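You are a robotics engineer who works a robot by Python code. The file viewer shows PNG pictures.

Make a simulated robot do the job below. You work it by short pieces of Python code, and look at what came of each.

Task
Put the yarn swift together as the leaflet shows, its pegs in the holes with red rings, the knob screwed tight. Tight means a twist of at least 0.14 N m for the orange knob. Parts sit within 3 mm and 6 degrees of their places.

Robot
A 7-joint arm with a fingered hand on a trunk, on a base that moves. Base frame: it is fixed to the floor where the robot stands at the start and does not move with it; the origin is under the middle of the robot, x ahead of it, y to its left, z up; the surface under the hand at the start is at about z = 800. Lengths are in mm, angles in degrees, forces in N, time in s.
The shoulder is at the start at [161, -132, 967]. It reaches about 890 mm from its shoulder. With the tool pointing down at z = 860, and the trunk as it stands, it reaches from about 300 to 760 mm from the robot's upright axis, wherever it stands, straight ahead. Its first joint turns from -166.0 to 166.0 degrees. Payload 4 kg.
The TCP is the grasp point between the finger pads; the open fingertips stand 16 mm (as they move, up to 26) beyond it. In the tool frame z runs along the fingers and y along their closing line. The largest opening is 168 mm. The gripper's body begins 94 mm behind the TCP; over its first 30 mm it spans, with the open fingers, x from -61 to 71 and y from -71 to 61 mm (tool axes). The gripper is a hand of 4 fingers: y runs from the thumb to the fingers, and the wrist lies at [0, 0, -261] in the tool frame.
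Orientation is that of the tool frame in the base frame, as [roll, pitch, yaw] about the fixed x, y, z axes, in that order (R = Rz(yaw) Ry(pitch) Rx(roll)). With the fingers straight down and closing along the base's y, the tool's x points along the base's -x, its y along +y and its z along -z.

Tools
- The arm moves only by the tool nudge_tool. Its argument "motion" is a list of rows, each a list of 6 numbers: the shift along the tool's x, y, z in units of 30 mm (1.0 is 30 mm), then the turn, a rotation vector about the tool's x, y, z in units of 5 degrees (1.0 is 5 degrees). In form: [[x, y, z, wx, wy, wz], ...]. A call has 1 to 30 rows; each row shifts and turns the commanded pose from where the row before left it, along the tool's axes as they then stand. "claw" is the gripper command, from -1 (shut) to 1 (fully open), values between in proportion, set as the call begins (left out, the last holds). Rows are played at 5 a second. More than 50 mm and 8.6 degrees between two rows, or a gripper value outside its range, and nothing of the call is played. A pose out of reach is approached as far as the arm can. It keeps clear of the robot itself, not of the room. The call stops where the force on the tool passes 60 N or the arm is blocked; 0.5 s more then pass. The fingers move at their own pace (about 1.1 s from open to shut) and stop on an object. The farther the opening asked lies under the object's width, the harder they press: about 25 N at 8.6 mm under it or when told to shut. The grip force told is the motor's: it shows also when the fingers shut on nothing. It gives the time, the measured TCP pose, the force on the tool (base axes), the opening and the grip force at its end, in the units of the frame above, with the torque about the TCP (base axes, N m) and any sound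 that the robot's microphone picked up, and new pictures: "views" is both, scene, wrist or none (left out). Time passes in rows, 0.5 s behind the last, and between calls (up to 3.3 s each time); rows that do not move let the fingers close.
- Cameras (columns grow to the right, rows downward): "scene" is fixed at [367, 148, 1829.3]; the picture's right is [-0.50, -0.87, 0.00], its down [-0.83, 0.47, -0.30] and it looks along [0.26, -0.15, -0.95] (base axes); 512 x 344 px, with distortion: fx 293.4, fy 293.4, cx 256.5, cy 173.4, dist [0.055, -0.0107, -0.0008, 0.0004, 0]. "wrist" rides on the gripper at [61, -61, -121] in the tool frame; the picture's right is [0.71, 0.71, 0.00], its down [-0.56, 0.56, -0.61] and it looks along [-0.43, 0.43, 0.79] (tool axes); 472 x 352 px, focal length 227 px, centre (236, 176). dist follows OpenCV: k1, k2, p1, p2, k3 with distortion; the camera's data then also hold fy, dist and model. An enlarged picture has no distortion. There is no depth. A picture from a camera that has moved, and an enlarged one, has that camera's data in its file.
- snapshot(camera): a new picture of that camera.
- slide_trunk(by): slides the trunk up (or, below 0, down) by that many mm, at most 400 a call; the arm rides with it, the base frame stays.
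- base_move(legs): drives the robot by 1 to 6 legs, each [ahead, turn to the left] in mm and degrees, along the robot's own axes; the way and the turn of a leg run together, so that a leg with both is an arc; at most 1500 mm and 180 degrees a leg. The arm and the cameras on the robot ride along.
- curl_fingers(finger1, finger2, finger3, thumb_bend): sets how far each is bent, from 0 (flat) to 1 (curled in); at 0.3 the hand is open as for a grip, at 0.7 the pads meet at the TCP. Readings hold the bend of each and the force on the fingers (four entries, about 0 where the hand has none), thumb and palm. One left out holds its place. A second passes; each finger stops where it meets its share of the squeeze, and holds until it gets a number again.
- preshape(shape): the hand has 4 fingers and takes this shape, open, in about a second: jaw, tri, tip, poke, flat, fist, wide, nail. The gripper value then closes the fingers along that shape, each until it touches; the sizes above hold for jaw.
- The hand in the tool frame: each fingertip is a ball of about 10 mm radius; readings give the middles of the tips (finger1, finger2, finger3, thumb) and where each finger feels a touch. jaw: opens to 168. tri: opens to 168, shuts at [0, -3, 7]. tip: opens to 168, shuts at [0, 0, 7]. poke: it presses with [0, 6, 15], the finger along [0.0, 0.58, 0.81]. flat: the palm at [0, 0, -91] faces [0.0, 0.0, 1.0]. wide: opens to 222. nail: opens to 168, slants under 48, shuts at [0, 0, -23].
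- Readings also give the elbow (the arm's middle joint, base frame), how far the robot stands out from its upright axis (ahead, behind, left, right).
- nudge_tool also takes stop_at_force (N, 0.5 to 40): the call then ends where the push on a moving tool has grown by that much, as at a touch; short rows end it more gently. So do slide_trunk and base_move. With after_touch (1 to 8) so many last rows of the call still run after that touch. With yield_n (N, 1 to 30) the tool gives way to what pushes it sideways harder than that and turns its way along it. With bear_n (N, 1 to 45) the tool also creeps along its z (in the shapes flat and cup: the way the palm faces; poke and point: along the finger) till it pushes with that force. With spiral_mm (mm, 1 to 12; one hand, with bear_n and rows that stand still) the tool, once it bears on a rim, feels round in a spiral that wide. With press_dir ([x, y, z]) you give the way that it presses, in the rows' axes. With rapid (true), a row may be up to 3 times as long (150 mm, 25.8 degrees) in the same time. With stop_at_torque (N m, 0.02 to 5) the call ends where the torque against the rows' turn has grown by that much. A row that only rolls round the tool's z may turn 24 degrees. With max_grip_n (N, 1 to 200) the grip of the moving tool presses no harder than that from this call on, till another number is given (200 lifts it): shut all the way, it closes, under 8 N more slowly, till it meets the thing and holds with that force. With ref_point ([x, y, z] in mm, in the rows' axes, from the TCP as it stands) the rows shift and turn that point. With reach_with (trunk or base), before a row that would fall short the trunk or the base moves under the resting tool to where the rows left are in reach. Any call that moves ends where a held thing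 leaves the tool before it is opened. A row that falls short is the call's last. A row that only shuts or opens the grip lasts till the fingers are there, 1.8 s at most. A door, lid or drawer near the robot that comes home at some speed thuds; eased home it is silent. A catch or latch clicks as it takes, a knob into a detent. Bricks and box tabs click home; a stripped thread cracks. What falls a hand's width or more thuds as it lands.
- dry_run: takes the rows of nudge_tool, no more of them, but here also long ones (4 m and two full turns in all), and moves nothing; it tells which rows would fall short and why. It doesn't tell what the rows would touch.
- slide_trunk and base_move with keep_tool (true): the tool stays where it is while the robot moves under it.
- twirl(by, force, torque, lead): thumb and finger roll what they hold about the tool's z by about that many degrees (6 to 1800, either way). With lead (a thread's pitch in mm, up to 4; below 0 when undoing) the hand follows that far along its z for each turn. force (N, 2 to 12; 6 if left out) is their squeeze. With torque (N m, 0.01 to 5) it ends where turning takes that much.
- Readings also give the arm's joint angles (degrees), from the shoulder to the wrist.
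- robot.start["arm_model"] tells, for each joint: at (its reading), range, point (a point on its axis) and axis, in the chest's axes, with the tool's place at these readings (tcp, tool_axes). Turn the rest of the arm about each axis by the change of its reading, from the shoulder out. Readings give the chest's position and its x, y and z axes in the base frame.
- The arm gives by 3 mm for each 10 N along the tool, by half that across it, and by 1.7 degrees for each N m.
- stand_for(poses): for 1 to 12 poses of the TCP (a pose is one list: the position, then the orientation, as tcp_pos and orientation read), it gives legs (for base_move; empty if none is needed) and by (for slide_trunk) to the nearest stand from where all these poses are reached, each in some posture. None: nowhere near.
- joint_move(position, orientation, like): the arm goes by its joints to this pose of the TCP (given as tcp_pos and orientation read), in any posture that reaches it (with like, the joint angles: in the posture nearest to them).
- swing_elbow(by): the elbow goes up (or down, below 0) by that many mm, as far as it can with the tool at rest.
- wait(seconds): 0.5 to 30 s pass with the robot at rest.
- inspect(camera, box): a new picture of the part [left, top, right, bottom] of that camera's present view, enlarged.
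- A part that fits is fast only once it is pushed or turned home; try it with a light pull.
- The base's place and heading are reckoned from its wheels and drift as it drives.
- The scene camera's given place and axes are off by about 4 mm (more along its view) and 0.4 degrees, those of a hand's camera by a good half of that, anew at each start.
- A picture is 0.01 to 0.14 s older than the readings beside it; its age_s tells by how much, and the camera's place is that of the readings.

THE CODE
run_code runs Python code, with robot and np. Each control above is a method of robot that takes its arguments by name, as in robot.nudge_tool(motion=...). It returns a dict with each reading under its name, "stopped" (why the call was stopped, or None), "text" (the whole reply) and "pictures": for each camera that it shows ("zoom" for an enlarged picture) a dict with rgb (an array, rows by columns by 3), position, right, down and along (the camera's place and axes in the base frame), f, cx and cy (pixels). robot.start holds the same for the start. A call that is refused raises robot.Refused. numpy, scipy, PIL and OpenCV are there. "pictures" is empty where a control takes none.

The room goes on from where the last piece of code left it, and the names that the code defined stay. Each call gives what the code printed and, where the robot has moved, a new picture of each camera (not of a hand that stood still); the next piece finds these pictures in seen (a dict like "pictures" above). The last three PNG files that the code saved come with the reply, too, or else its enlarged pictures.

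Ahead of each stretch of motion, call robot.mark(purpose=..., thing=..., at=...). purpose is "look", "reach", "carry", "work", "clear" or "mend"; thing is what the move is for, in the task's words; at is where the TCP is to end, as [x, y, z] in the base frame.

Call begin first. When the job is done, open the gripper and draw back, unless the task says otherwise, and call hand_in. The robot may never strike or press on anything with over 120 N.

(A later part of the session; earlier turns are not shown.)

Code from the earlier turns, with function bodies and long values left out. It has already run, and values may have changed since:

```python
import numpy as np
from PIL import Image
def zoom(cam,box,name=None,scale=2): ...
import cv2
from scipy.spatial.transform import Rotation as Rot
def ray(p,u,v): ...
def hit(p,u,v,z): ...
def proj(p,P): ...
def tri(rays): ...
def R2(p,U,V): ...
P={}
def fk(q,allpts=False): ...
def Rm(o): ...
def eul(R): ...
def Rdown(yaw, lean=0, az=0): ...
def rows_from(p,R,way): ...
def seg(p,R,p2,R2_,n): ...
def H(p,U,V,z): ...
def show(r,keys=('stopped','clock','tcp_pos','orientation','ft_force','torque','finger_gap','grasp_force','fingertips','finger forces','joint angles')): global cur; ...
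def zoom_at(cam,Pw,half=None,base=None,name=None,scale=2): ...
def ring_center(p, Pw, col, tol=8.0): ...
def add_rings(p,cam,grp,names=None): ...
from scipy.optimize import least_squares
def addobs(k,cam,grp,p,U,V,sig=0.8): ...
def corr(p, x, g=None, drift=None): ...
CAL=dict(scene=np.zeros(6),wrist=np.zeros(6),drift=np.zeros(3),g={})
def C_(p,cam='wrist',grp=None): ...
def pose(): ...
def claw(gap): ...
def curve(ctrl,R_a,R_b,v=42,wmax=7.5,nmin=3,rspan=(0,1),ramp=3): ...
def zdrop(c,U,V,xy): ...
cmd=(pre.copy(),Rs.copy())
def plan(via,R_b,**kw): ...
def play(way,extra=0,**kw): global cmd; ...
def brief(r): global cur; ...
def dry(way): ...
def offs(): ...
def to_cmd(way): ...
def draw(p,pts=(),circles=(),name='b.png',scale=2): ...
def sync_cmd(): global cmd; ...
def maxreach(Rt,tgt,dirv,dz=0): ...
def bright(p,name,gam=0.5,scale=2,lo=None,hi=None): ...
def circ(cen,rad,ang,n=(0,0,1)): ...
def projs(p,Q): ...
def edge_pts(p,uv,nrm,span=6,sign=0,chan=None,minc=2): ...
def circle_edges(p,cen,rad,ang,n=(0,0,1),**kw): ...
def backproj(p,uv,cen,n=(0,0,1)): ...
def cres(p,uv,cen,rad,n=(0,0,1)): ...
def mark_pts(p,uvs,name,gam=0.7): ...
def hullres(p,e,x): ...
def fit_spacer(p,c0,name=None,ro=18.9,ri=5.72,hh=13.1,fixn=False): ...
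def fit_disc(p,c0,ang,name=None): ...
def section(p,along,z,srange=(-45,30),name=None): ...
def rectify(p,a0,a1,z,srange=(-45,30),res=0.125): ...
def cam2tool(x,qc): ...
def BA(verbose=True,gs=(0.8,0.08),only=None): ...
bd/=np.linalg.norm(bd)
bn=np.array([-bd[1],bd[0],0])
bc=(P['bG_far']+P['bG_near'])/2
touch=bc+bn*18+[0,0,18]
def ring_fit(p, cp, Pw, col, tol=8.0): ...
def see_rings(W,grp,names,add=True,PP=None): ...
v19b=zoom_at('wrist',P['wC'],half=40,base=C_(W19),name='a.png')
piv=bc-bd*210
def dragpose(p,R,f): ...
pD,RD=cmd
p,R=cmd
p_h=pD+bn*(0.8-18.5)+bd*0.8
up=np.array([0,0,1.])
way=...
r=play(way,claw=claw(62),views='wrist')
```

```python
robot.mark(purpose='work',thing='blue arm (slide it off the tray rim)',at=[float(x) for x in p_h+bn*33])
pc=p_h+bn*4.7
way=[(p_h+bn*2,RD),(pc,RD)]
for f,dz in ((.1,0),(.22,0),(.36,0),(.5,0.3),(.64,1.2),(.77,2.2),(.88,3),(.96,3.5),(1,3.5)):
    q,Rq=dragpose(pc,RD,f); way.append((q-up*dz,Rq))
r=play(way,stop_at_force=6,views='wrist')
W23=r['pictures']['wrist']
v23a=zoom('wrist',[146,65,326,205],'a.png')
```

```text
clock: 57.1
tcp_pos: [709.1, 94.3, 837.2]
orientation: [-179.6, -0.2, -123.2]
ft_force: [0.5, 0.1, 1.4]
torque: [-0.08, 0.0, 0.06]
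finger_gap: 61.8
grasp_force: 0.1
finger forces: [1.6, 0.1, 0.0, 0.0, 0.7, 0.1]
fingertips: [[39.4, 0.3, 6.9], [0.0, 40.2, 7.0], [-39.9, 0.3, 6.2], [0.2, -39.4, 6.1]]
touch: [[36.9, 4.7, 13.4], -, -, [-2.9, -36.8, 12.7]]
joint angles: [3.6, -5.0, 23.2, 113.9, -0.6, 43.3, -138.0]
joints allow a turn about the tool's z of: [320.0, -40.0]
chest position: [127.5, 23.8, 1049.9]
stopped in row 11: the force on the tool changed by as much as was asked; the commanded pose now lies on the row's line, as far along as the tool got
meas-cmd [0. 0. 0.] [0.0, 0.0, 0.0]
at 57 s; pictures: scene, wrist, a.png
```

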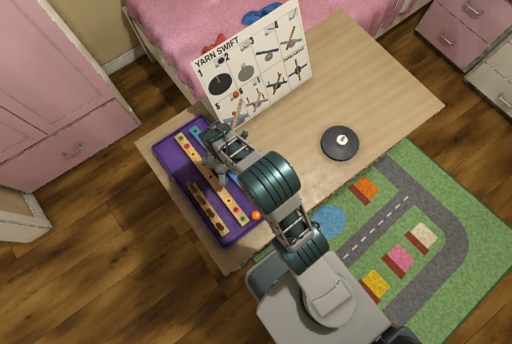

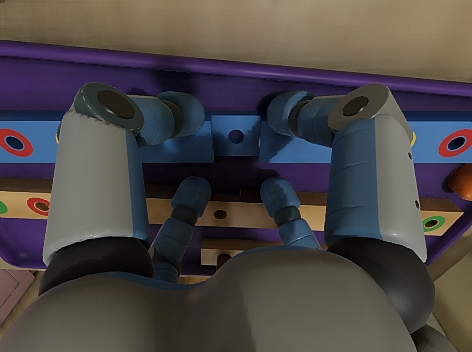

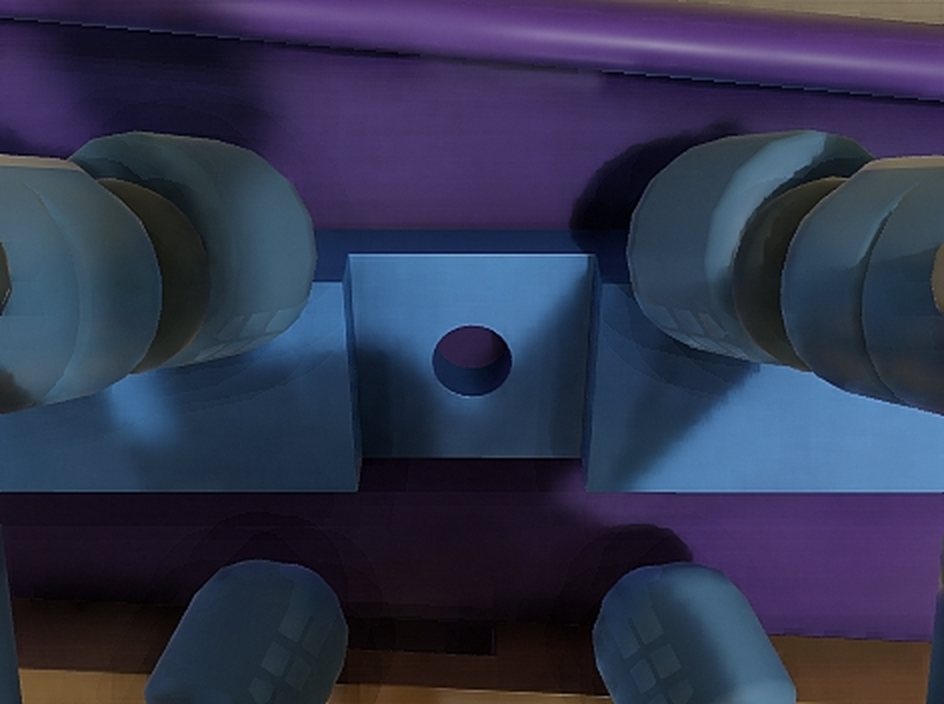

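```python
D=Rot.from_euler('z',5,degrees=True).as_matrix()
PB={k:piv+D@(P[k]-piv)+bn*7 for k in P if k.startswith('b')}
o=see_rings(W23,23,['bR_far','bR_near'],add=False,PP=PB)
ow=see_rings(W23,23,['wR_far','wG_near'],add=False)
bc2=(o['bR_far']+o['bR_near'])/2; bd2=o['bR_far']-o['bR_near']; print(np.linalg.norm(bd2)); bd2/=np.linalg.norm(bd2); bn2=np.array([-bd2[1],bd2[0],0]); ba2=np.degrees(np.arctan2(bd2[1],bd2[0]))
c=C_(v23a); print('centre',bc2,'angle',ba2,'moved',(bc2-bc)@bn,(bc2-bc)@bd,'hole',H(c,472,360.5,815.3))
print('rim inner',[(H(c,U,V,817.5)-bc2)@np.c_[bd2,bn2] for U,V in ((200,36),(750,84))],'wood foot',[(H(c,U,V,806.3)-bc2)@np.c_[bd2,bn2] for U,V in ((100,603),(850,637))])
sync_cmd()
print('hand rel',(cmd[0]-bc2)@np.c_[bd2,bn2],(pose()[0]-bc2)@np.c_[bd2,bn2],'cam',(C_(W23)['position']-bc2)@np.c_[bd2,bn2])
sK2=zoom('scene',[232,192,282,226],'b.png')
```

```text
bR_far [856.9 117.3 824.3] off [ 0.1 -0.5  0. ] r 10.88 ok 0.84
bR_near [563.   54.8 824.3] off [ 0.6 -1.5  0. ] r 10.82 ok 0.86
wG_near [520.4 129.8 824.3] off [0.2 0.8 0. ] r 10.83 ok 0.83
300.4241609465027
centre [710.   86.1 824.3] angle 12.007408121597543 moved 23.952654022069847 -0.9442044812747638 hole [709.9  85.6 815.3]
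rim inner [array([ 31.5, -43.7]), array([-33.4, -38.4])] wood foot [array([64.9, 51.6]), array([-68.1,  59.4])]
cmd [709.8  92.2 834.2] [ 180.     0.  -122.8] meas-cmd [-0.7  2.1  3. ] [-0.44, -0.22, -0.4]
hand rel [1.1 6. ] [0.9 8.2] cam [ -0.1 -76.6]
at 57 s; pictures: scene, wrist, b.png
```

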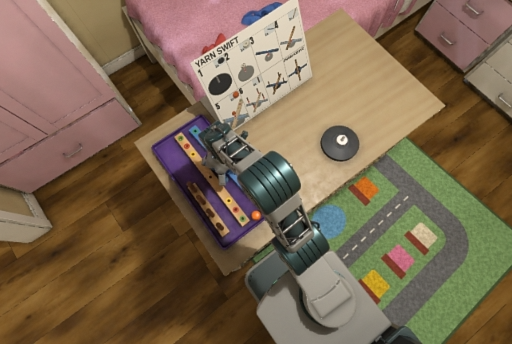

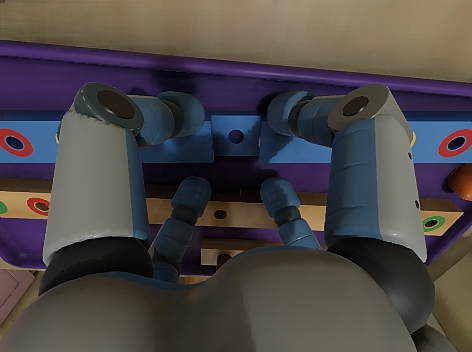

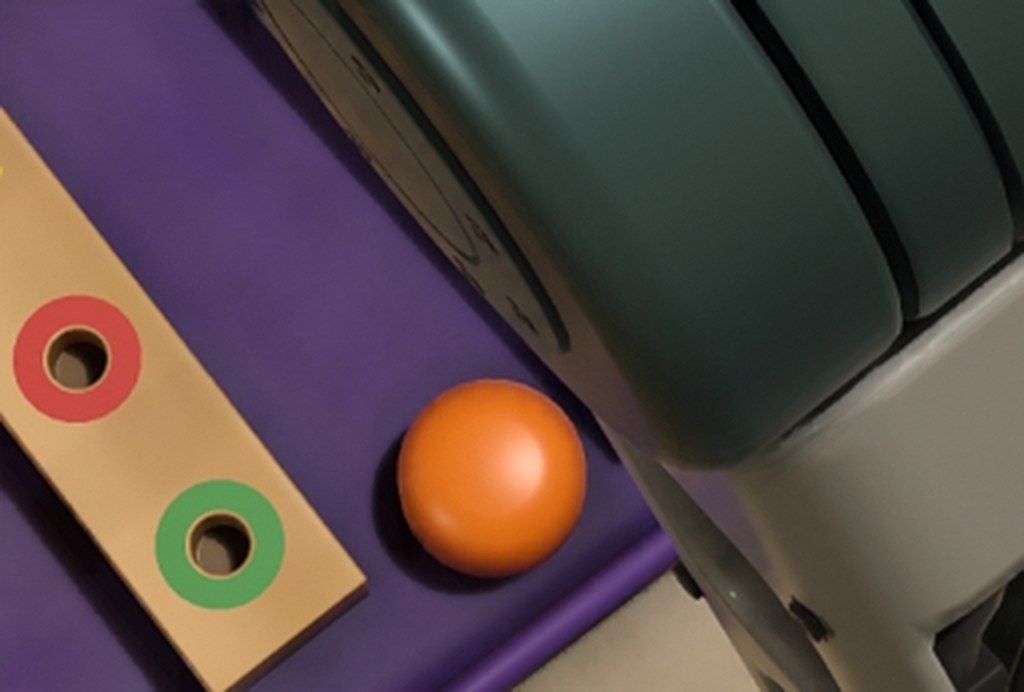

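```python
p,R=cmd
Rg=Rdown(ba2+45)
g=p-bn2*5.2-bd2*0.8-up*11.3
robot.mark(purpose='reach',thing='blue arm',at=[float(x) for x in g])
way=[(p+(g-p)*np.array([a,a,b]),Rg) for a,b in ((.35,.1),(.75,.3),(.95,.52),(1,.72),(1,.88),(1,1))]
r=play(way,stop_at_force=5,views='wrist')
v24a=zoom('wrist',[146,65,326,205],'a.png')
```

```text
clock: 59.3
tcp_pos: [709.6, 88.6, 824.6]
orientation: [-179.8, 0.0, -123.2]
ft_force: [1.2, 0.3, 3.5]
torque: [0.09, 0.06, -0.01]
finger_gap: 62.7
grasp_force: 0.1
finger forces: [0.1, 1.8, 1.4, 0.0, 0.0, 0.0]
fingertips: [[41.1, 0.0, 5.3], [-0.1, 40.0, 5.5], [-39.9, 0.3, 6.2], [0.2, -39.4, 6.1]]
touch: [-, [-0.4, 41.5, 17.0], [-42.1, 2.1, 16.9], -]
joint angles: [4.2, -5.0, 25.2, 114.3, -0.9, 40.9, -138.5]
joints allow a turn about the tool's z of: [320.0, -40.0]
chest position: [127.4, 23.7, 1050.0]
meas-cmd [-0.5  1.7  1.7] [-0.11, -0.17, -0.21]
at 59 s; pictures: scene, wrist, a.png
```

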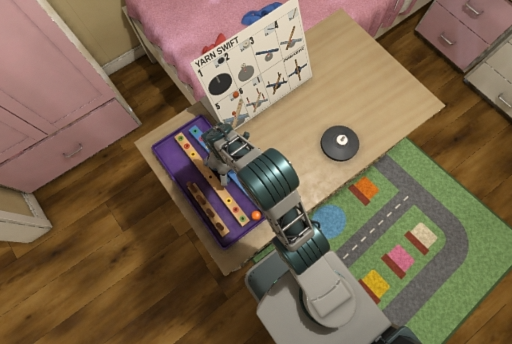

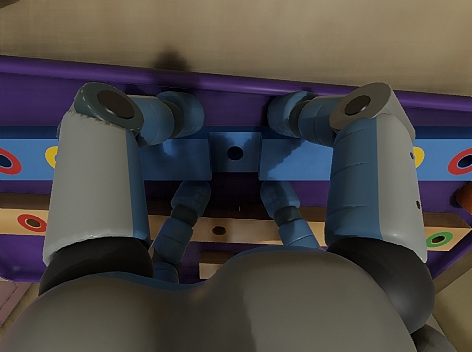

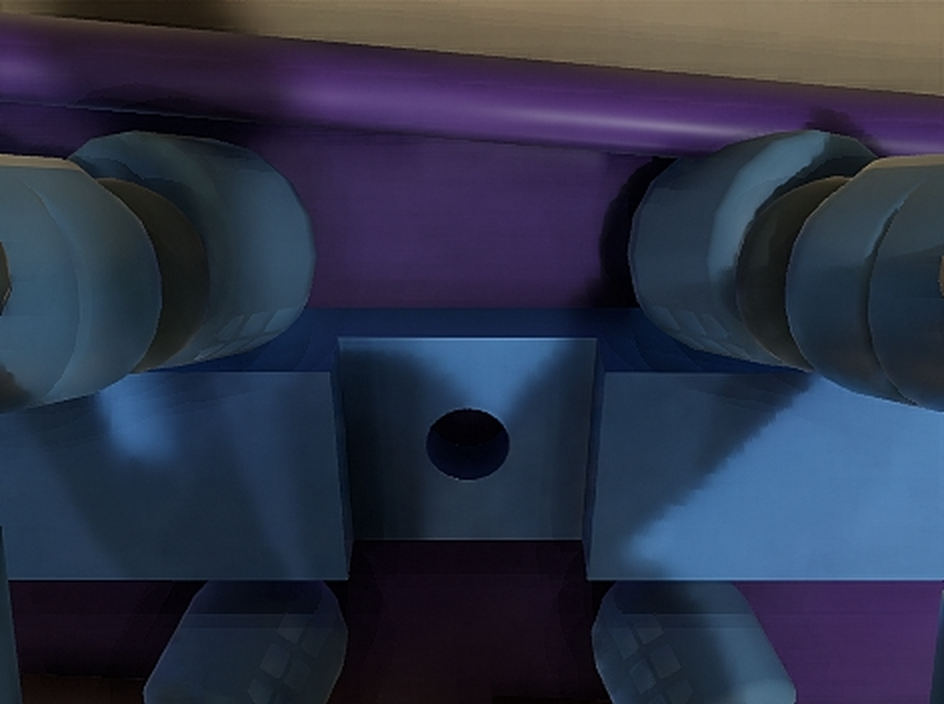

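```python
p,R=cmd
r=play([(p+up*0.7-bn2*0.8,R)],extra=5,claw=-1,max_grip_n=14,views='wrist'); print(r['bend'])
W25=r['pictures']['wrist']
v25a=zoom('wrist',[146,65,326,205],'a.png')
```

```text
clock: 60.8
tcp_pos: [709.5, 87.6, 822.7]
orientation: [-179.7, -0.1, -123.3]
ft_force: [0.4, -0.7, 0.1]
mean force: [0.15, 0.01, 1.12]
torque: [-0.05, 0.05, 0.0]
finger_gap: 51.2
grasp_force: 14.3
finger forces: [12.8, 11.2, 11.1, 0.0, 10.5, 0.1]
fingertips: [[32.4, 0.1, 6.4], [0.2, 31.3, 5.5], [-30.2, 0.2, 5.6], [-0.2, -33.1, 5.2]]
touch: [[29.0, 4.8, 6.6], [5.0, 26.0, 6.4], [-25.9, -3.8, 5.6], [-5.0, -28.7, 4.0]]
joint angles: [4.2, -5.0, 25.3, 114.1, -0.7, 41.0, -138.6]
joints allow a turn about the tool's z of: [320.0, -40.0]
chest position: [127.5, 23.7, 1049.9]
meas-cmd [-0.8  1.5 -0.9] [-0.25, -0.2, -0.31]
[0.59, 0.6, 0.6, 0.57]
at 61 s; pictures: scene, wrist, a.png
```

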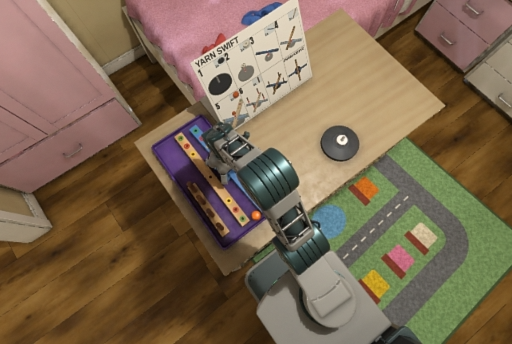

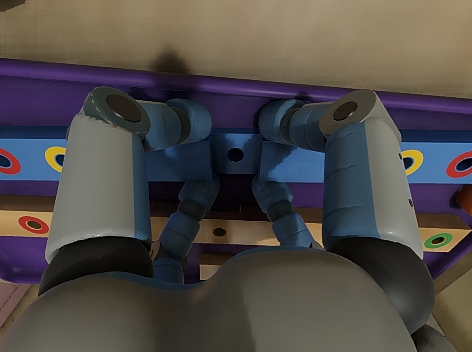

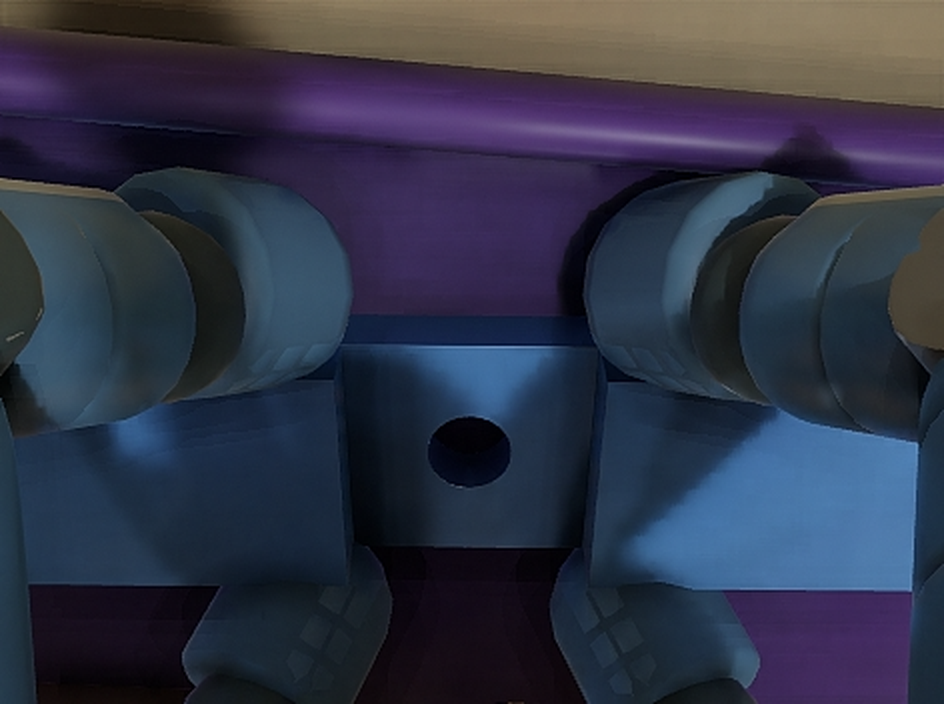

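```python
sync_cmd()
p,R=cmd
SP=np.array([590.3,-321.3,873.5])
Rp=Rdown(-38)
tgt=np.r_[SP[:2],903.5]
lift=[(p+up*d,R) for d in (1.5,5,11,19)]
p1=lift[-1][0]
way=lift+curve([p1,p1+[-10,-3,90],[655,50,950],[660,-120,935],tgt+[5,25,35],tgt],R,Rp,v=32,wmax=7,rspan=(0.14,0.92),ramp=3)
for q,Rq in way:
    e=Rq@np.array([-1,-1,0])/np.sqrt(2)*212; a,b=q+e,q-e
    lx=838+(10-a[1])*0.11+(a[2]-18-803)*0.56
    print(q,'far',a,'leaf gap %.0f'%(lx-a[0]) if a[1]<50 else '','near',b)
dry(way)
```

```text
cmd [710.2  85.9 823.9] [-180.   -0. -123.] meas-cmd [-0.7  1.7 -1.2] [-0.24, -0.19, -0.3]
[710.2  85.9 825.4] far [917.6 130.  825.4]  near [502.8  41.8 825.4]
[710.2  85.9 828.9] far [917.6 130.  828.9]  near [502.8  41.8 828.9]
[710.2  85.9 834.9] far [917.6 130.  834.9]  near [502.8  41.8 834.9]
[710.2  85.9 842.9] far [917.6 130.  842.9]  near [502.8  41.8 842.9]
[709.3  85.6 849.8] far [916.7 129.6 849.8]  near [502.   41.5 849.8]
[706.6  84.  865.2] far [913.9 128.1 865.2]  near [499.2  39.9 865.2]
[700.1  77.8 887.9] far [907.5 121.9 887.9]  near [492.8  33.7 887.9]
[691.1  63.5 907.6] far [899.6 102.2 907.7]  near [482.7  24.8 907.6]
[682.2  42.6 920.4] far [893.7  57.  920.4]  near [470.7  28.2 920.4]
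[674.4  18.8 927.8] far [886.1   8.7 927.9] leaf gap 12 near [462.6  28.8 927.8]
[667.5  -6.1 932.2] far [876.7 -40.5 932.2] leaf gap 29 near [458.3  28.3 932.1]
[661.2 -31.4 934.6] far [865.  -89.7 934.6] leaf gap 48 near [457.4  26.9 934.6]
[655.3 -56.9 935.9] far [ 851.  -138.3  935.9] leaf gap 68 near [459.5  24.5 935.9]
[649.6 -82.4 936.3] far [ 834.6 -185.8  936.3] leaf gap 90 near [464.5  21.  936.3]
[ 643.9 -108.   936.2] far [ 815.8 -232.1  936.2] leaf gap 113 near [472.   16.1 936.2]
[ 638.2 -133.6  935.5] far [ 794.7 -276.6  935.5] leaf gap 139 near [481.8   9.5 935.5]
[ 632.5 -159.1  934.4] far [ 771.4 -319.2  934.5] leaf gap 166 near [493.5   1.1 934.4]
[ 626.5 -184.5  932.9] far [ 746.1 -359.6  933. ] leaf gap 195 near [507.   -9.5 932.9]
[ 620.4 -209.9  931. ] far [ 719.  -397.6  931. ] leaf gap 225 near [521.9 -22.2 931. ]
[ 614.  -235.2  928.4] far [ 690.3 -433.   928.4] leaf gap 257 near [537.8 -37.4 928.4]
[ 607.4 -260.3  925.1] far [ 660.4 -465.6  925.1] leaf gap 288 near [554.4 -55.  925.1]
[ 600.5 -285.1  920.3] far [ 629.5 -495.1  920.3] leaf gap 320 near [571.6 -75.1 920.3]
[ 594.5 -306.   913.9] far [ 620.3 -516.4  913.9] leaf gap 328 near [568.6 -95.6 913.9]
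[ 591.1 -317.8  907.2] far [ 617.  -528.2  907.2] leaf gap 329 near [ 565.3 -107.3  907.2]
[ 590.3 -321.3  903.5] far [ 616.1 -531.7  903.5] leaf gap 328 near [ 564.5 -110.9  903.5]
25 every row is in reach
fingertips at the last pose, as now bent (base frame): [[564.0, -300.0, 897.0], [609.0, -296.0, 897.0], [614.0, -339.0, 897.0], [569.0, -347.0, 898.0]]
at 61 s; pictures: scene, wrist
```

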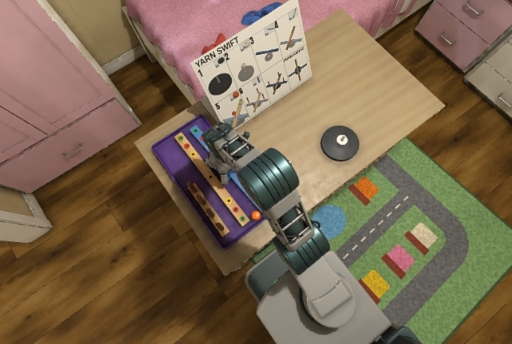

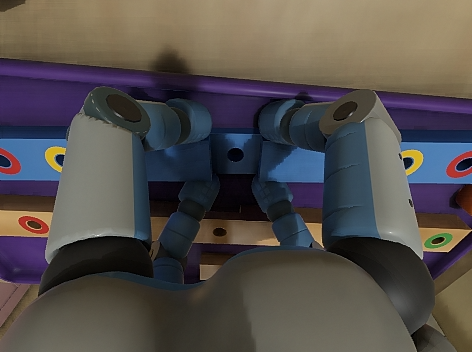

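```python
robot.mark(purpose='carry',thing='blue arm onto the spindle',at=[590.3,-321.3,859])
r=play(lift,views='wrist')
W26=r['pictures']['wrist']
v26a=zoom('wrist',[146,65,326,205],'a.png')
p1,R=cmd
way=curve([p1,p1+[-12,0,130],[640,80,1000],[665,-120,965],tgt+[5,25,45],tgt],R,Rp,v=32,wmax=7,rspan=(0.2,0.92),ramp=3)
for q,Rq in way:
    e=Rq@np.array([-1,-1,0])/np.sqrt(2)*212; a,b=q+e,q-e
    lx=838+(10-a[1])*0.11+(a[2]-18-803)*0.56
    print(q,'far',a,'leaf gap %.0f'%(lx-a[0]) if a[1]<50 else '','near',b)
```

```text
clock: 62.1
tcp_pos: [709.4, 85.8, 842.4]
orientation: [-179.6, 0.1, -123.1]
ft_force: [-0.2, 0.2, -1.7]
torque: [-0.02, 0.0, -0.02]
finger_gap: 51.4
grasp_force: 14.0
finger forces: [11.9, 11.4, 11.5, 0.1, 10.9, 0.1]
fingertips: [[32.4, 0.1, 6.4], [0.2, 31.3, 5.5], [-30.2, 0.2, 5.6], [-0.2, -33.1, 5.2]]
touch: [[28.6, 5.0, 6.0], [4.9, 25.8, 5.7], [-25.0, -4.8, 6.9], [-5.2, -29.3, 4.9]]
joint angles: [4.5, -5.1, 22.5, 113.6, -0.8, 44.2, -138.7]
joints allow a turn about the tool's z of: [320.0, -40.0]
chest position: [127.8, 23.8, 1049.9]
meas-cmd [-0.8 -0.1 -0.5] [-0.13, -0.39, -0.1]
[709.5  85.9 850.1] far [916.8 130.  850.1]  near [502.1  41.8 850.1]
[707.3  85.7 866.2] far [914.7 129.8 866.2]  near [500.   41.6 866.2]
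[702.5  84.4 890.9] far [909.9 128.5 890.9]  near [495.1  40.3 890.9]
[695.2  79.9 916.5] far [902.6 123.9 916.5]  near [487.8  35.8 916.5]
[685.9  68.8 939.2] far [893.3 112.9 939.2]  near [478.6  24.7 939.2]
[676.4  49.5 955.3] far [887.3  70.7 955.3]  near [465.5  28.2 955.3]
[668.3  25.3 964.1] far [880.2  21.4 964.1] leaf gap 37 near [456.3  29.2 964.1]
[661.5  -0.6 968.1] far [871.5 -29.6 968.1] leaf gap 53 near [451.5  28.4 968.1]
[655.7 -27.  969.3] far [860.8 -80.6 969.3] leaf gap 70 near [450.6  26.7 969.3]
[650.4 -53.5 968.8] far [ 847.7 -131.1  968.8] leaf gap 89 near [453.1  24.1 968.8]
[645.4 -80.  967.2] far [ 832.1 -180.4  967.2] leaf gap 109 near [458.6  20.4 967.1]
[ 640.4 -106.5  964.6] far [ 813.9 -228.3  964.6] leaf gap 131 near [466.9  15.3 964.6]
[ 635.4 -132.9  961.4] far [ 793.3 -274.4  961.4] leaf gap 155 near [477.5   8.6 961.4]
[ 630.3 -159.2  957.6] far [ 770.3 -318.3  957.6] leaf gap 180 near [490.3   0.  957.5]
[ 624.9 -185.3  953.1] far [ 745.1 -360.   953.1] leaf gap 208 near [504.7 -10.7 953.1]
[ 619.3 -211.3  948.1] far [ 717.9 -398.9  948.1] leaf gap 236 near [520.6 -23.6 948.1]
[ 613.3 -237.   942.3] far [ 689.  -435.   942.3] leaf gap 266 near [537.5 -39.  942.3]
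[ 606.9 -262.4  935.5] far [ 658.6 -468.   935.5] leaf gap 296 near [555.1 -56.8 935.5]
[ 600.1 -287.1  926.9] far [ 627.1 -497.4  926.9] leaf gap 326 near [573.1 -76.9 926.9]
[ 594.2 -307.4  916.9] far [ 620.  -517.9  916.9] leaf gap 330 near [568.3 -97.  916.9]
[ 591.  -318.2  907.9] far [ 616.9 -528.6  907.9] leaf gap 329 near [ 565.2 -107.8  907.9]
[ 590.3 -321.3  903.5] far [ 616.1 -531.7  903.5] leaf gap 328 near [ 564.5 -110.9  903.5]
at 62 s; pictures: scene, wrist, a.png
```

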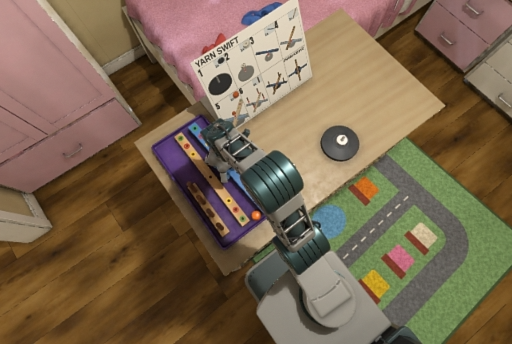

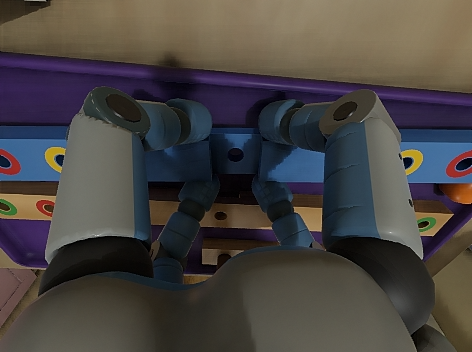

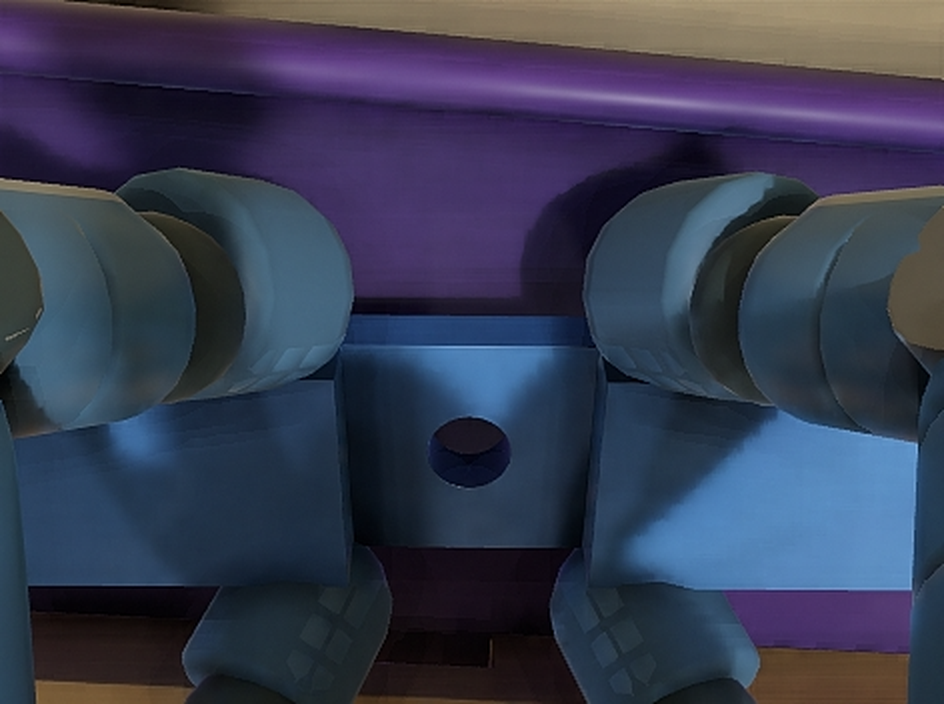

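```python
sh=zoom('scene',[240,160,380,290])
A=np.array(cur['chest axes']).T; _,_,J=fk(np.array(cur['joint angles']),True); J=[np.array(cur['chest position'])+A@j for j in J]; print(np.array(J))
ends=[q-Rq@np.array([-1,-1,0])/np.sqrt(2)*212 for q,Rq in way]
draw(C_(sh,'scene'),ends+J[1:4],[(J[2],70),(J[1],70)],name='a.png')
```

```text
[[ 189.5   28.6  886.8]
 [ 354.5   36.9  968.5]
 [ 353.6   37.9 1048.2]
 [ 483.5   58.5 1277.9]
 [ 655.9   79.8 1152. ]
 [ 707.9   87.2 1098.5]
 [ 708.2   86.9 1028.5]]
at 62 s; pictures: a.png
```

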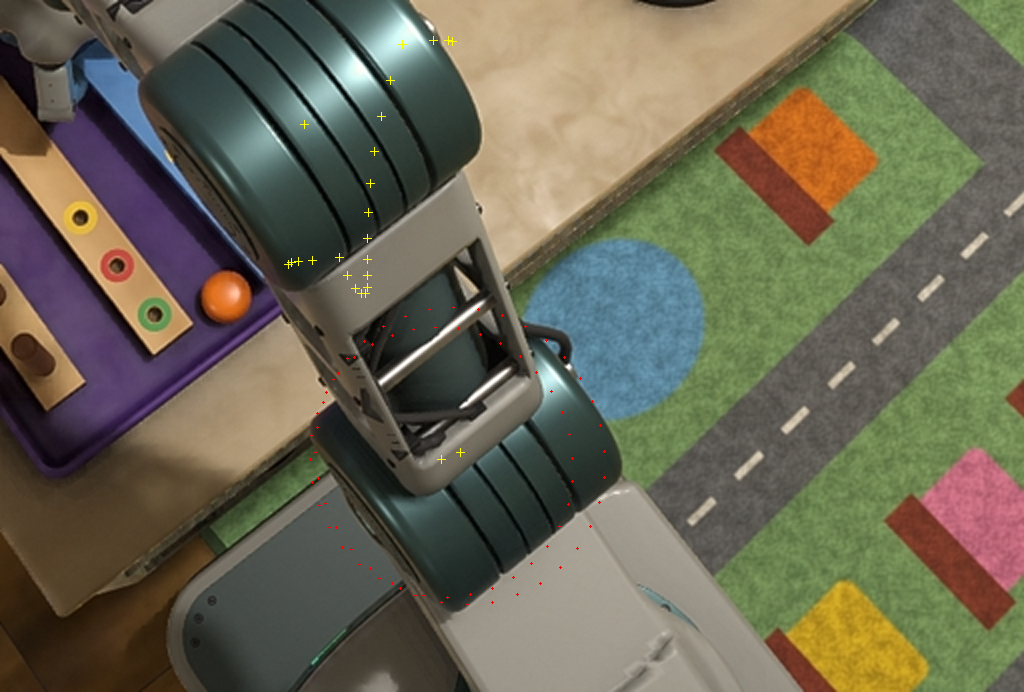

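```python
r=play(way,views='wrist')
W27=r['pictures']['wrist']
v27a=zoom('wrist',[176,105,296,205],'a.png'); v27c=zoom('wrist',[118,2,358,190],'b.png')
```

```text
clock: 67.7
tcp_pos: [590.5, -319.9, 904.3]
orientation: [-180.0, 0.1, 142.0]
ft_force: [0.9, 0.2, -1.3]
torque: [0.01, -0.02, 0.0]
finger_gap: 51.8
grasp_force: 14.1
finger forces: [13.8, 12.9, 12.5, 0.0, 11.5, 0.0]
fingertips: [[32.4, 0.1, 6.4], [0.2, 31.3, 5.5], [-30.2, 0.2, 5.6], [-0.2, -33.1, 5.2]]
touch: [[29.2, 5.7, 6.2], [4.9, 25.8, 5.7], [-24.7, -5.1, 5.9], [-5.5, -29.2, 5.1]]
joint angles: [33.0, 21.7, 14.5, 109.6, -0.2, 55.7, -99.7]
joints allow a turn about the tool's z of: [280.0, -80.0]
chest position: [141.1, 10.4, 1051.0]
meas-cmd [0.2 1.4 0.8] [-0.06, -0.08, -0.0]
at 68 s; pictures: scene, wrist, a.png, b.png
```

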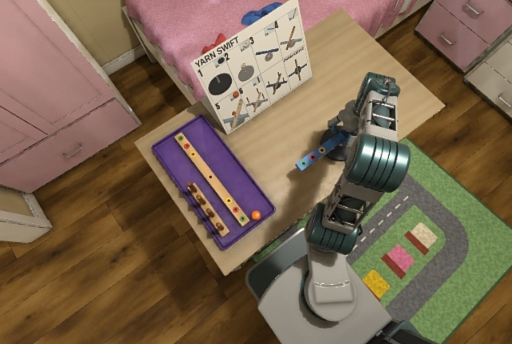

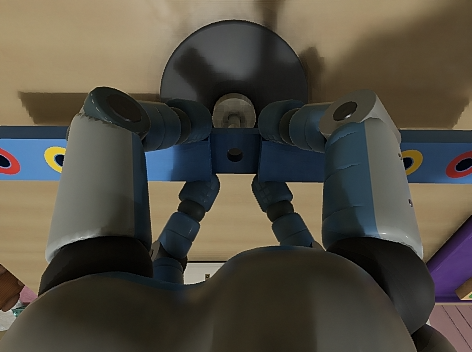

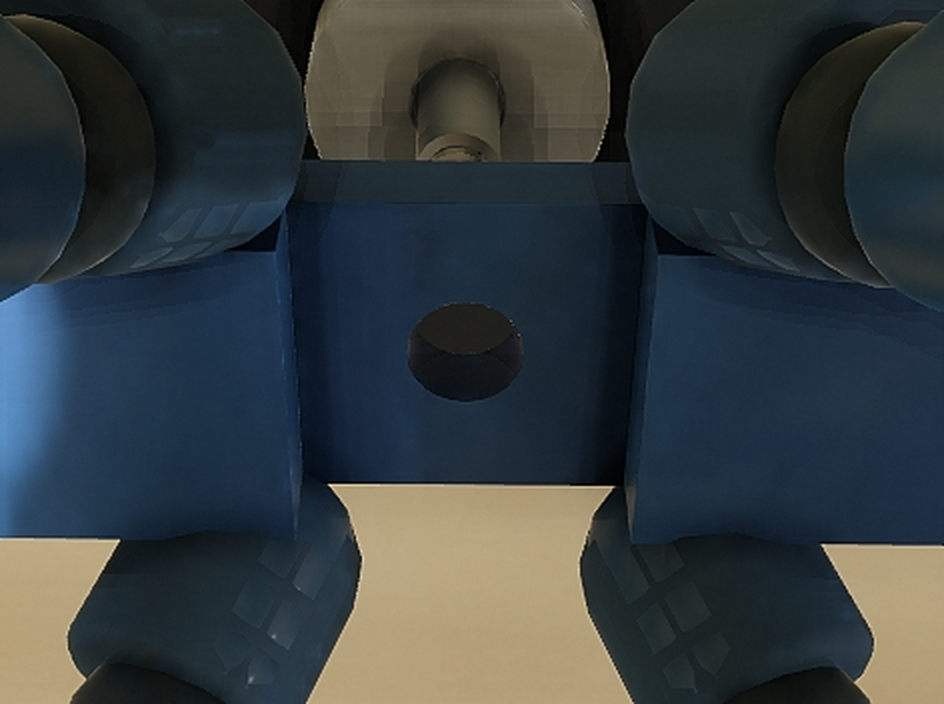

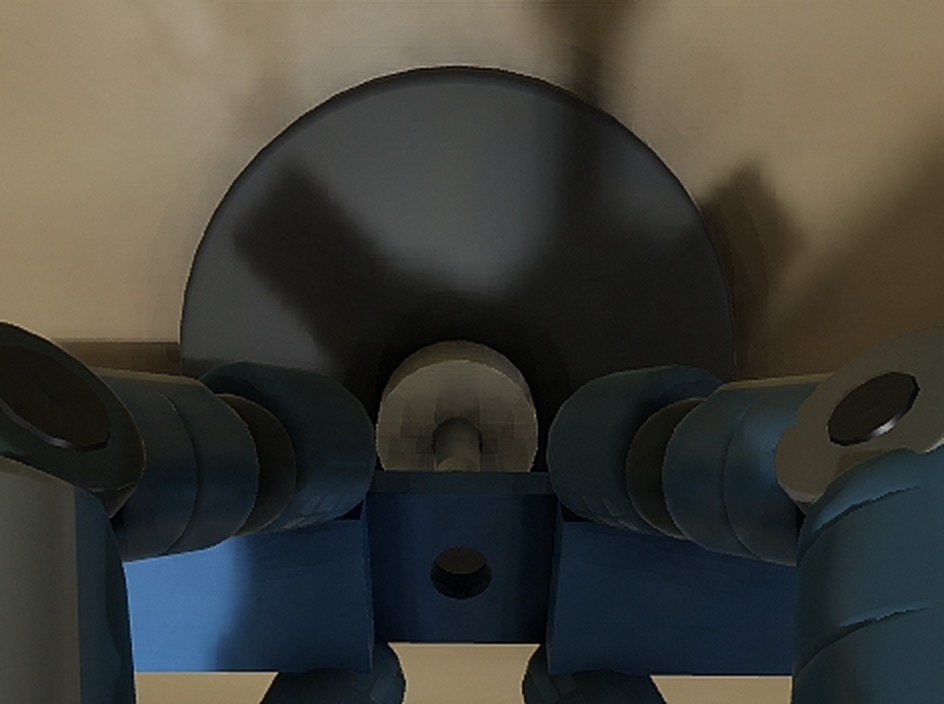

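```python
def ring_edges(p,cp,Pw,col):
    img=p['rgb'].astype(np.float32)
    ch={'R':(1,-.5,-.5),'G':(-.5,1,-.5),'Y':(.5,.5,-1)}[col]
    return circle_edges(cp,Pw,10.87,np.arange(0,360,6),span=14,sign=-1,chan=ch,minc=4)
def fit_bar(W,c0,ang0,hole,ringlist,hole_depth,name=None):
    # hole: (picture,U,V); returns top centre, heading, pitch
    def frame(x):
        a=np.radians(x[3]); t=np.radians(x[4]); d=np.array([np.cos(a)*np.cos(t),np.sin(a)*np.cos(t),np.sin(t)]); n=np.array([-np.cos(a)*np.sin(t),-np.sin(a)*np.sin(t),np.cos(t)]); return d,n
    x=np.r_[c0,ang0,0.]; Z=[]
    for s_,col in ringlist:
        z=zoom_at('wrist',x[:3]+frame(x)[0]*s_,half=40,base=C_(W)); Z.append((z,C_(z),s_,col))
    ch=C_(hole[0])
    for it in range(2):
        E=[ring_edges(z,cz,x[:3]+frame(x)[0]*s_,col) for z,cz,s_,col in Z]
        def res(x):
            d,n=frame(x); o=[cres(cz,e,x[:3]+d*s_,10.87,n) for (z,cz,s_,col),e in zip(Z,E) if len(e)]
            o.append((proj(ch,x[:3]-n*hole_depth)-np.array(hole[1:])/2)*0.6); return np.concatenate(o)
        f=least_squares(res,x,loss='soft_l1',f_scale=0.3); f=least_squares(res,f.x,loss='cauchy',f_scale=0.12); x=f.x
    with np.printoptions(precision=2): print('bar',x,'res',np.median(abs(f.fun)),[len(e) for e in E],'hole res',f.fun[-2:]/0.6)
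    if name:
        ims=[]
        for (z,cz,s_,col),e in zip(Z,E):
            im=z['rgb'].copy()
            for u,v in e: cv2.circle(im,(int(u),int(v)),1,(255,255,255),-1)
            ims.append(im)
        Image.fromarray(np.vstack([np.hstack(ims[:2]),np.hstack(ims[2:4])])).save(name)
    return x
ca=C_(v27a); h0=H(ca,465.5,350.5,895)
xb=fit_bar(W27,h0+[0,0,9],97,(v27a,465.5,350.5),[(150,'R'),(-150,'R'),(110,'Y'),(-110,'Y')],9,'a.png')
xd=fit_disc(C_(v27c),[590.3,-321.3,802],np.arange(95,280,2),'b.png'); print(xd-xb[:3])
print('shoulder of spindle',zdrop(ca,457,134,xd+np.array([-5*np.cos(np.radians(7)),-5*np.sin(np.radians(7)),0]))-xd, H(ca,458.5,104,xd[2]+38.7))
```

```text
bar [ 589.76 -320.74  906.12   96.6    -0.17] res 0.09902273603203327 [36, 30, 31, 30] hole res [-0.04  2.07]
disc [ 590.01 -321.87  801.1 ] res 0.053842284135924956 76
[   0.2   -1.1 -105. ]
shoulder of spindle [-5.  -0.6 57.9] [ 590.  -321.8  839.8]
at 68 s; pictures: a.png, b.png
```

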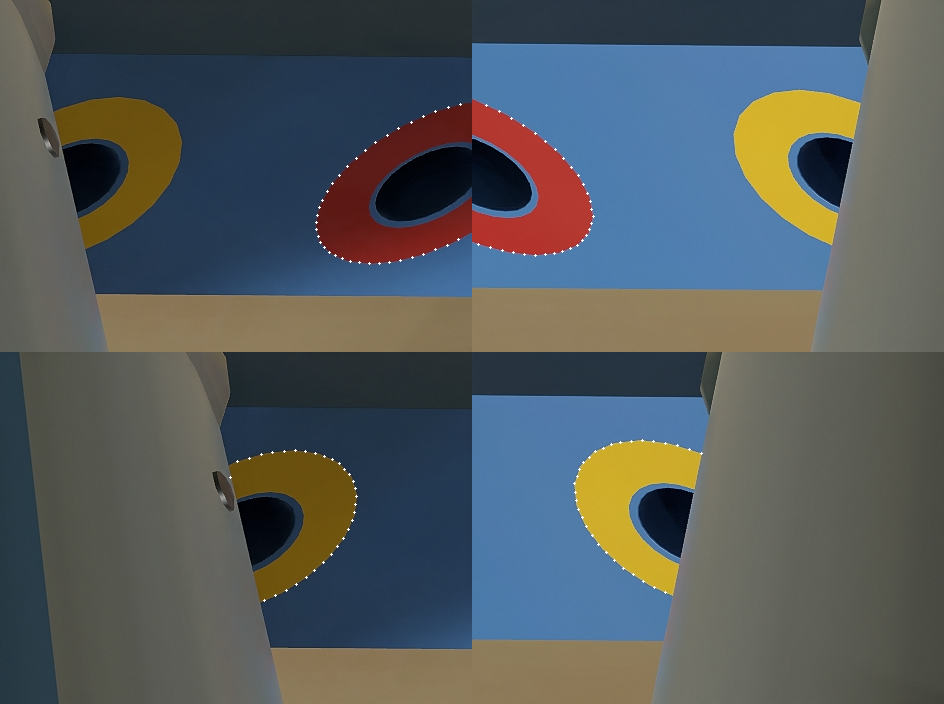

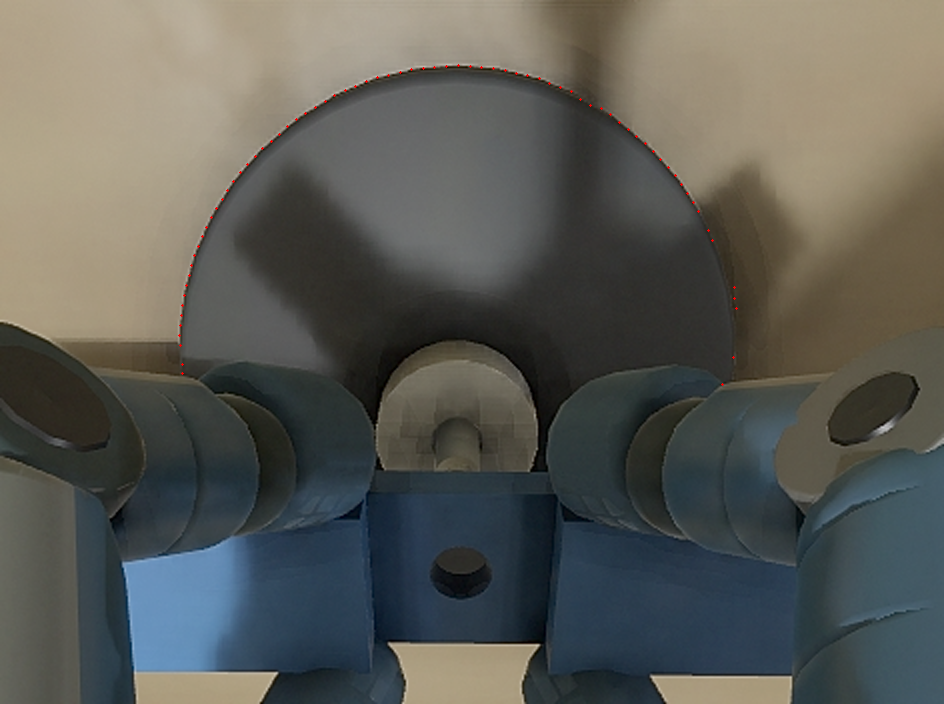

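```python
p,R=cmd
lat=np.array([0.2,-1.1,0])
ds=[3,8,12.5,16.5,20.5,25,29,32.5,36,40,43.5,46,47.5,48.6,49.6,50.6]
r=play([(p+lat*min(1,d/8)-up*d,R) for d in ds],stop_at_force=7,views='wrist')
W28=r['pictures']['wrist']
v28a=zoom('wrist',[176,105,296,205],'a.png'); v28c=zoom('wrist',[118,2,358,190])
sync_cmd(); print('went',cmd[0]-p)
ca=C_(v28a); h0=H(ca,465.5,350.5,850)
xb=fit_bar(W28,h0+[0,0,9],96.6,(v28a,465.5,350.5),[(150,'R'),(-150,'R'),(110,'Y'),(-110,'Y')],9.3)
xd=fit_disc(C_(v28c),xd,np.arange(110,265,2),'b.png'); print(xd-xb[:3])
```

```text
clock: 71.6
tcp_pos: [590.2, -321.8, 859.4]
orientation: [-180.0, 0.0, 142.0]
ft_force: [-1.0, 1.0, -1.2]
torque: [0.03, -0.02, 0.01]
finger_gap: 51.1
grasp_force: 14.2
finger forces: [14.7, 14.0, 12.8, 0.0, 12.0, 0.0]
fingertips: [[32.4, 0.1, 6.4], [0.2, 31.3, 5.5], [-30.2, 0.2, 5.6], [-0.2, -33.1, 5.2]]
touch: [[28.6, 4.7, 7.0], [5.6, 25.7, 6.0], [-24.7, -5.2, 6.4], [-5.1, -28.8, 4.2]]
joint angles: [33.2, 21.6, 19.8, 112.4, -0.1, 47.8, -99.8]
joints allow a turn about the tool's z of: [280.0, -80.0]
chest position: [141.1, 10.4, 1051.0]
stopped in row 16: the force on the tool changed by as much as was asked; the commanded pose now lies on the row's line, as far along as the tool got
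meas-cmd [0. 0. 0.] [0.0, 0.0, 0.0]
cmd [ 589.8 -322.3  858.9] [180.  -0. 142.] meas-cmd [0.4 0.5 0.5] [-0.0, 0.0, -0.01]
went [ -0.5  -1.  -44.6]
bar [ 590.9  -321.57  860.2    96.67    0.07] res 0.09171232228742099 [36, 30, 31, 30] hole res [-0.02  1.37]
disc [ 590.91 -320.98  800.14] res 0.05340991000863937 67
[  0.    0.6 -60.1]
at 72 s; pictures: scene, wrist, a.png, b.png
```

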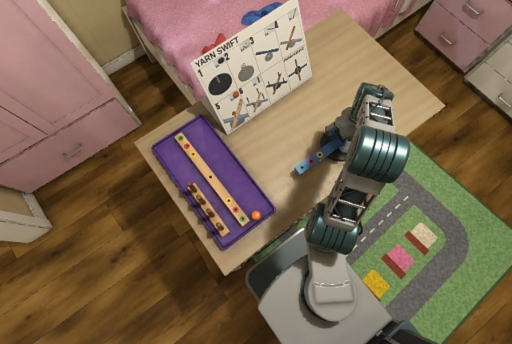

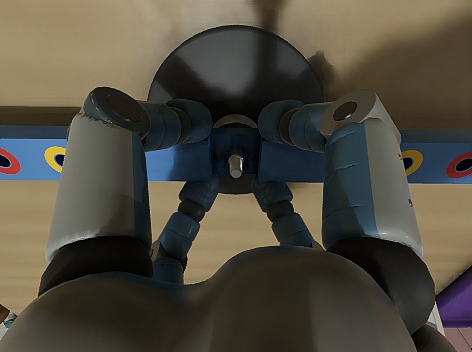

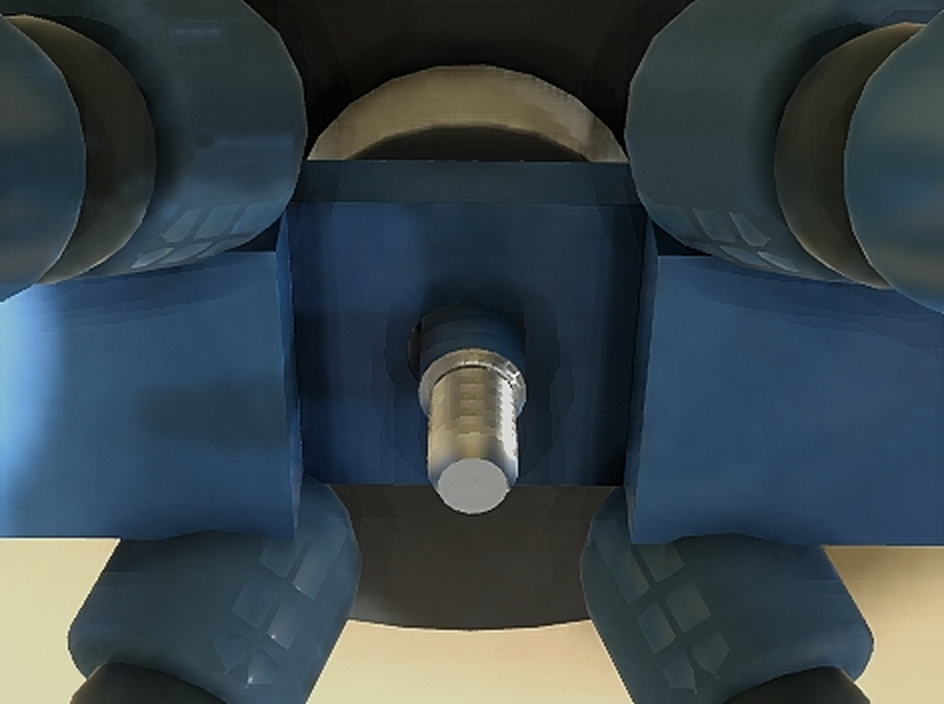

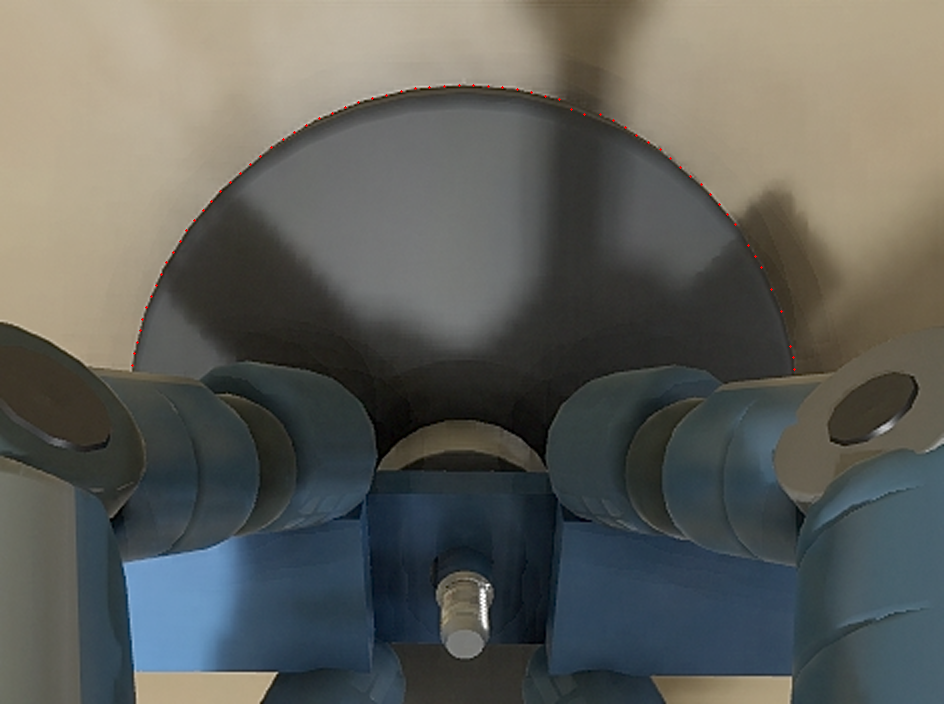

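```python
p,R=cmd
r=play([(p+[0,0.4,-1.8],R),(p+[0,0.5,-3.2],R)],views='wrist')
vk=zoom('wrist',[250,60,430,260],'a.png')
def tool_ray(z,U,V):
    qc=np.array([(U/2-z['cx'])/z['f'],(V/2-z['cy'])/z['f'],1]); o=cam2tool(CAL['wrist'],np.zeros(3)); d=cam2tool(CAL['wrist'],qc)-o; return o,d
sP=zoom('scene',[175,175,250,245],'b.png')
print(vk['rgb'].shape)
```

```text
clock: 72.5
tcp_pos: [590.6, -321.9, 856.5]
orientation: [-180.0, 0.1, 142.2]
ft_force: [-0.5, 1.8, 1.3]
torque: [-0.02, -0.01, 0.03]
finger_gap: 51.4
grasp_force: 13.9
finger forces: [15.5, 14.6, 13.5, 0.0, 12.7, 0.0]
fingertips: [[32.4, 0.1, 6.4], [0.5, 29.4, 4.7], [-30.2, 0.2, 5.6], [-0.2, -33.1, 5.2]]
touch: [[28.1, 4.6, 6.4], [4.8, 25.3, 5.2], [-24.9, -4.7, 5.6], [-4.3, -28.9, 5.4]]
joint angles: [33.2, 21.6, 20.2, 112.4, -0.1, 47.4, -99.9]
joints allow a turn about the tool's z of: [280.0, -80.0]
chest position: [140.9, 10.7, 1051.1]
meas-cmd [ 0.8 -0.1  0.8] [-0.07, -0.08, 0.19]
(352, 472, 3)
at 73 s; pictures: scene, wrist, a.png, b.png
```

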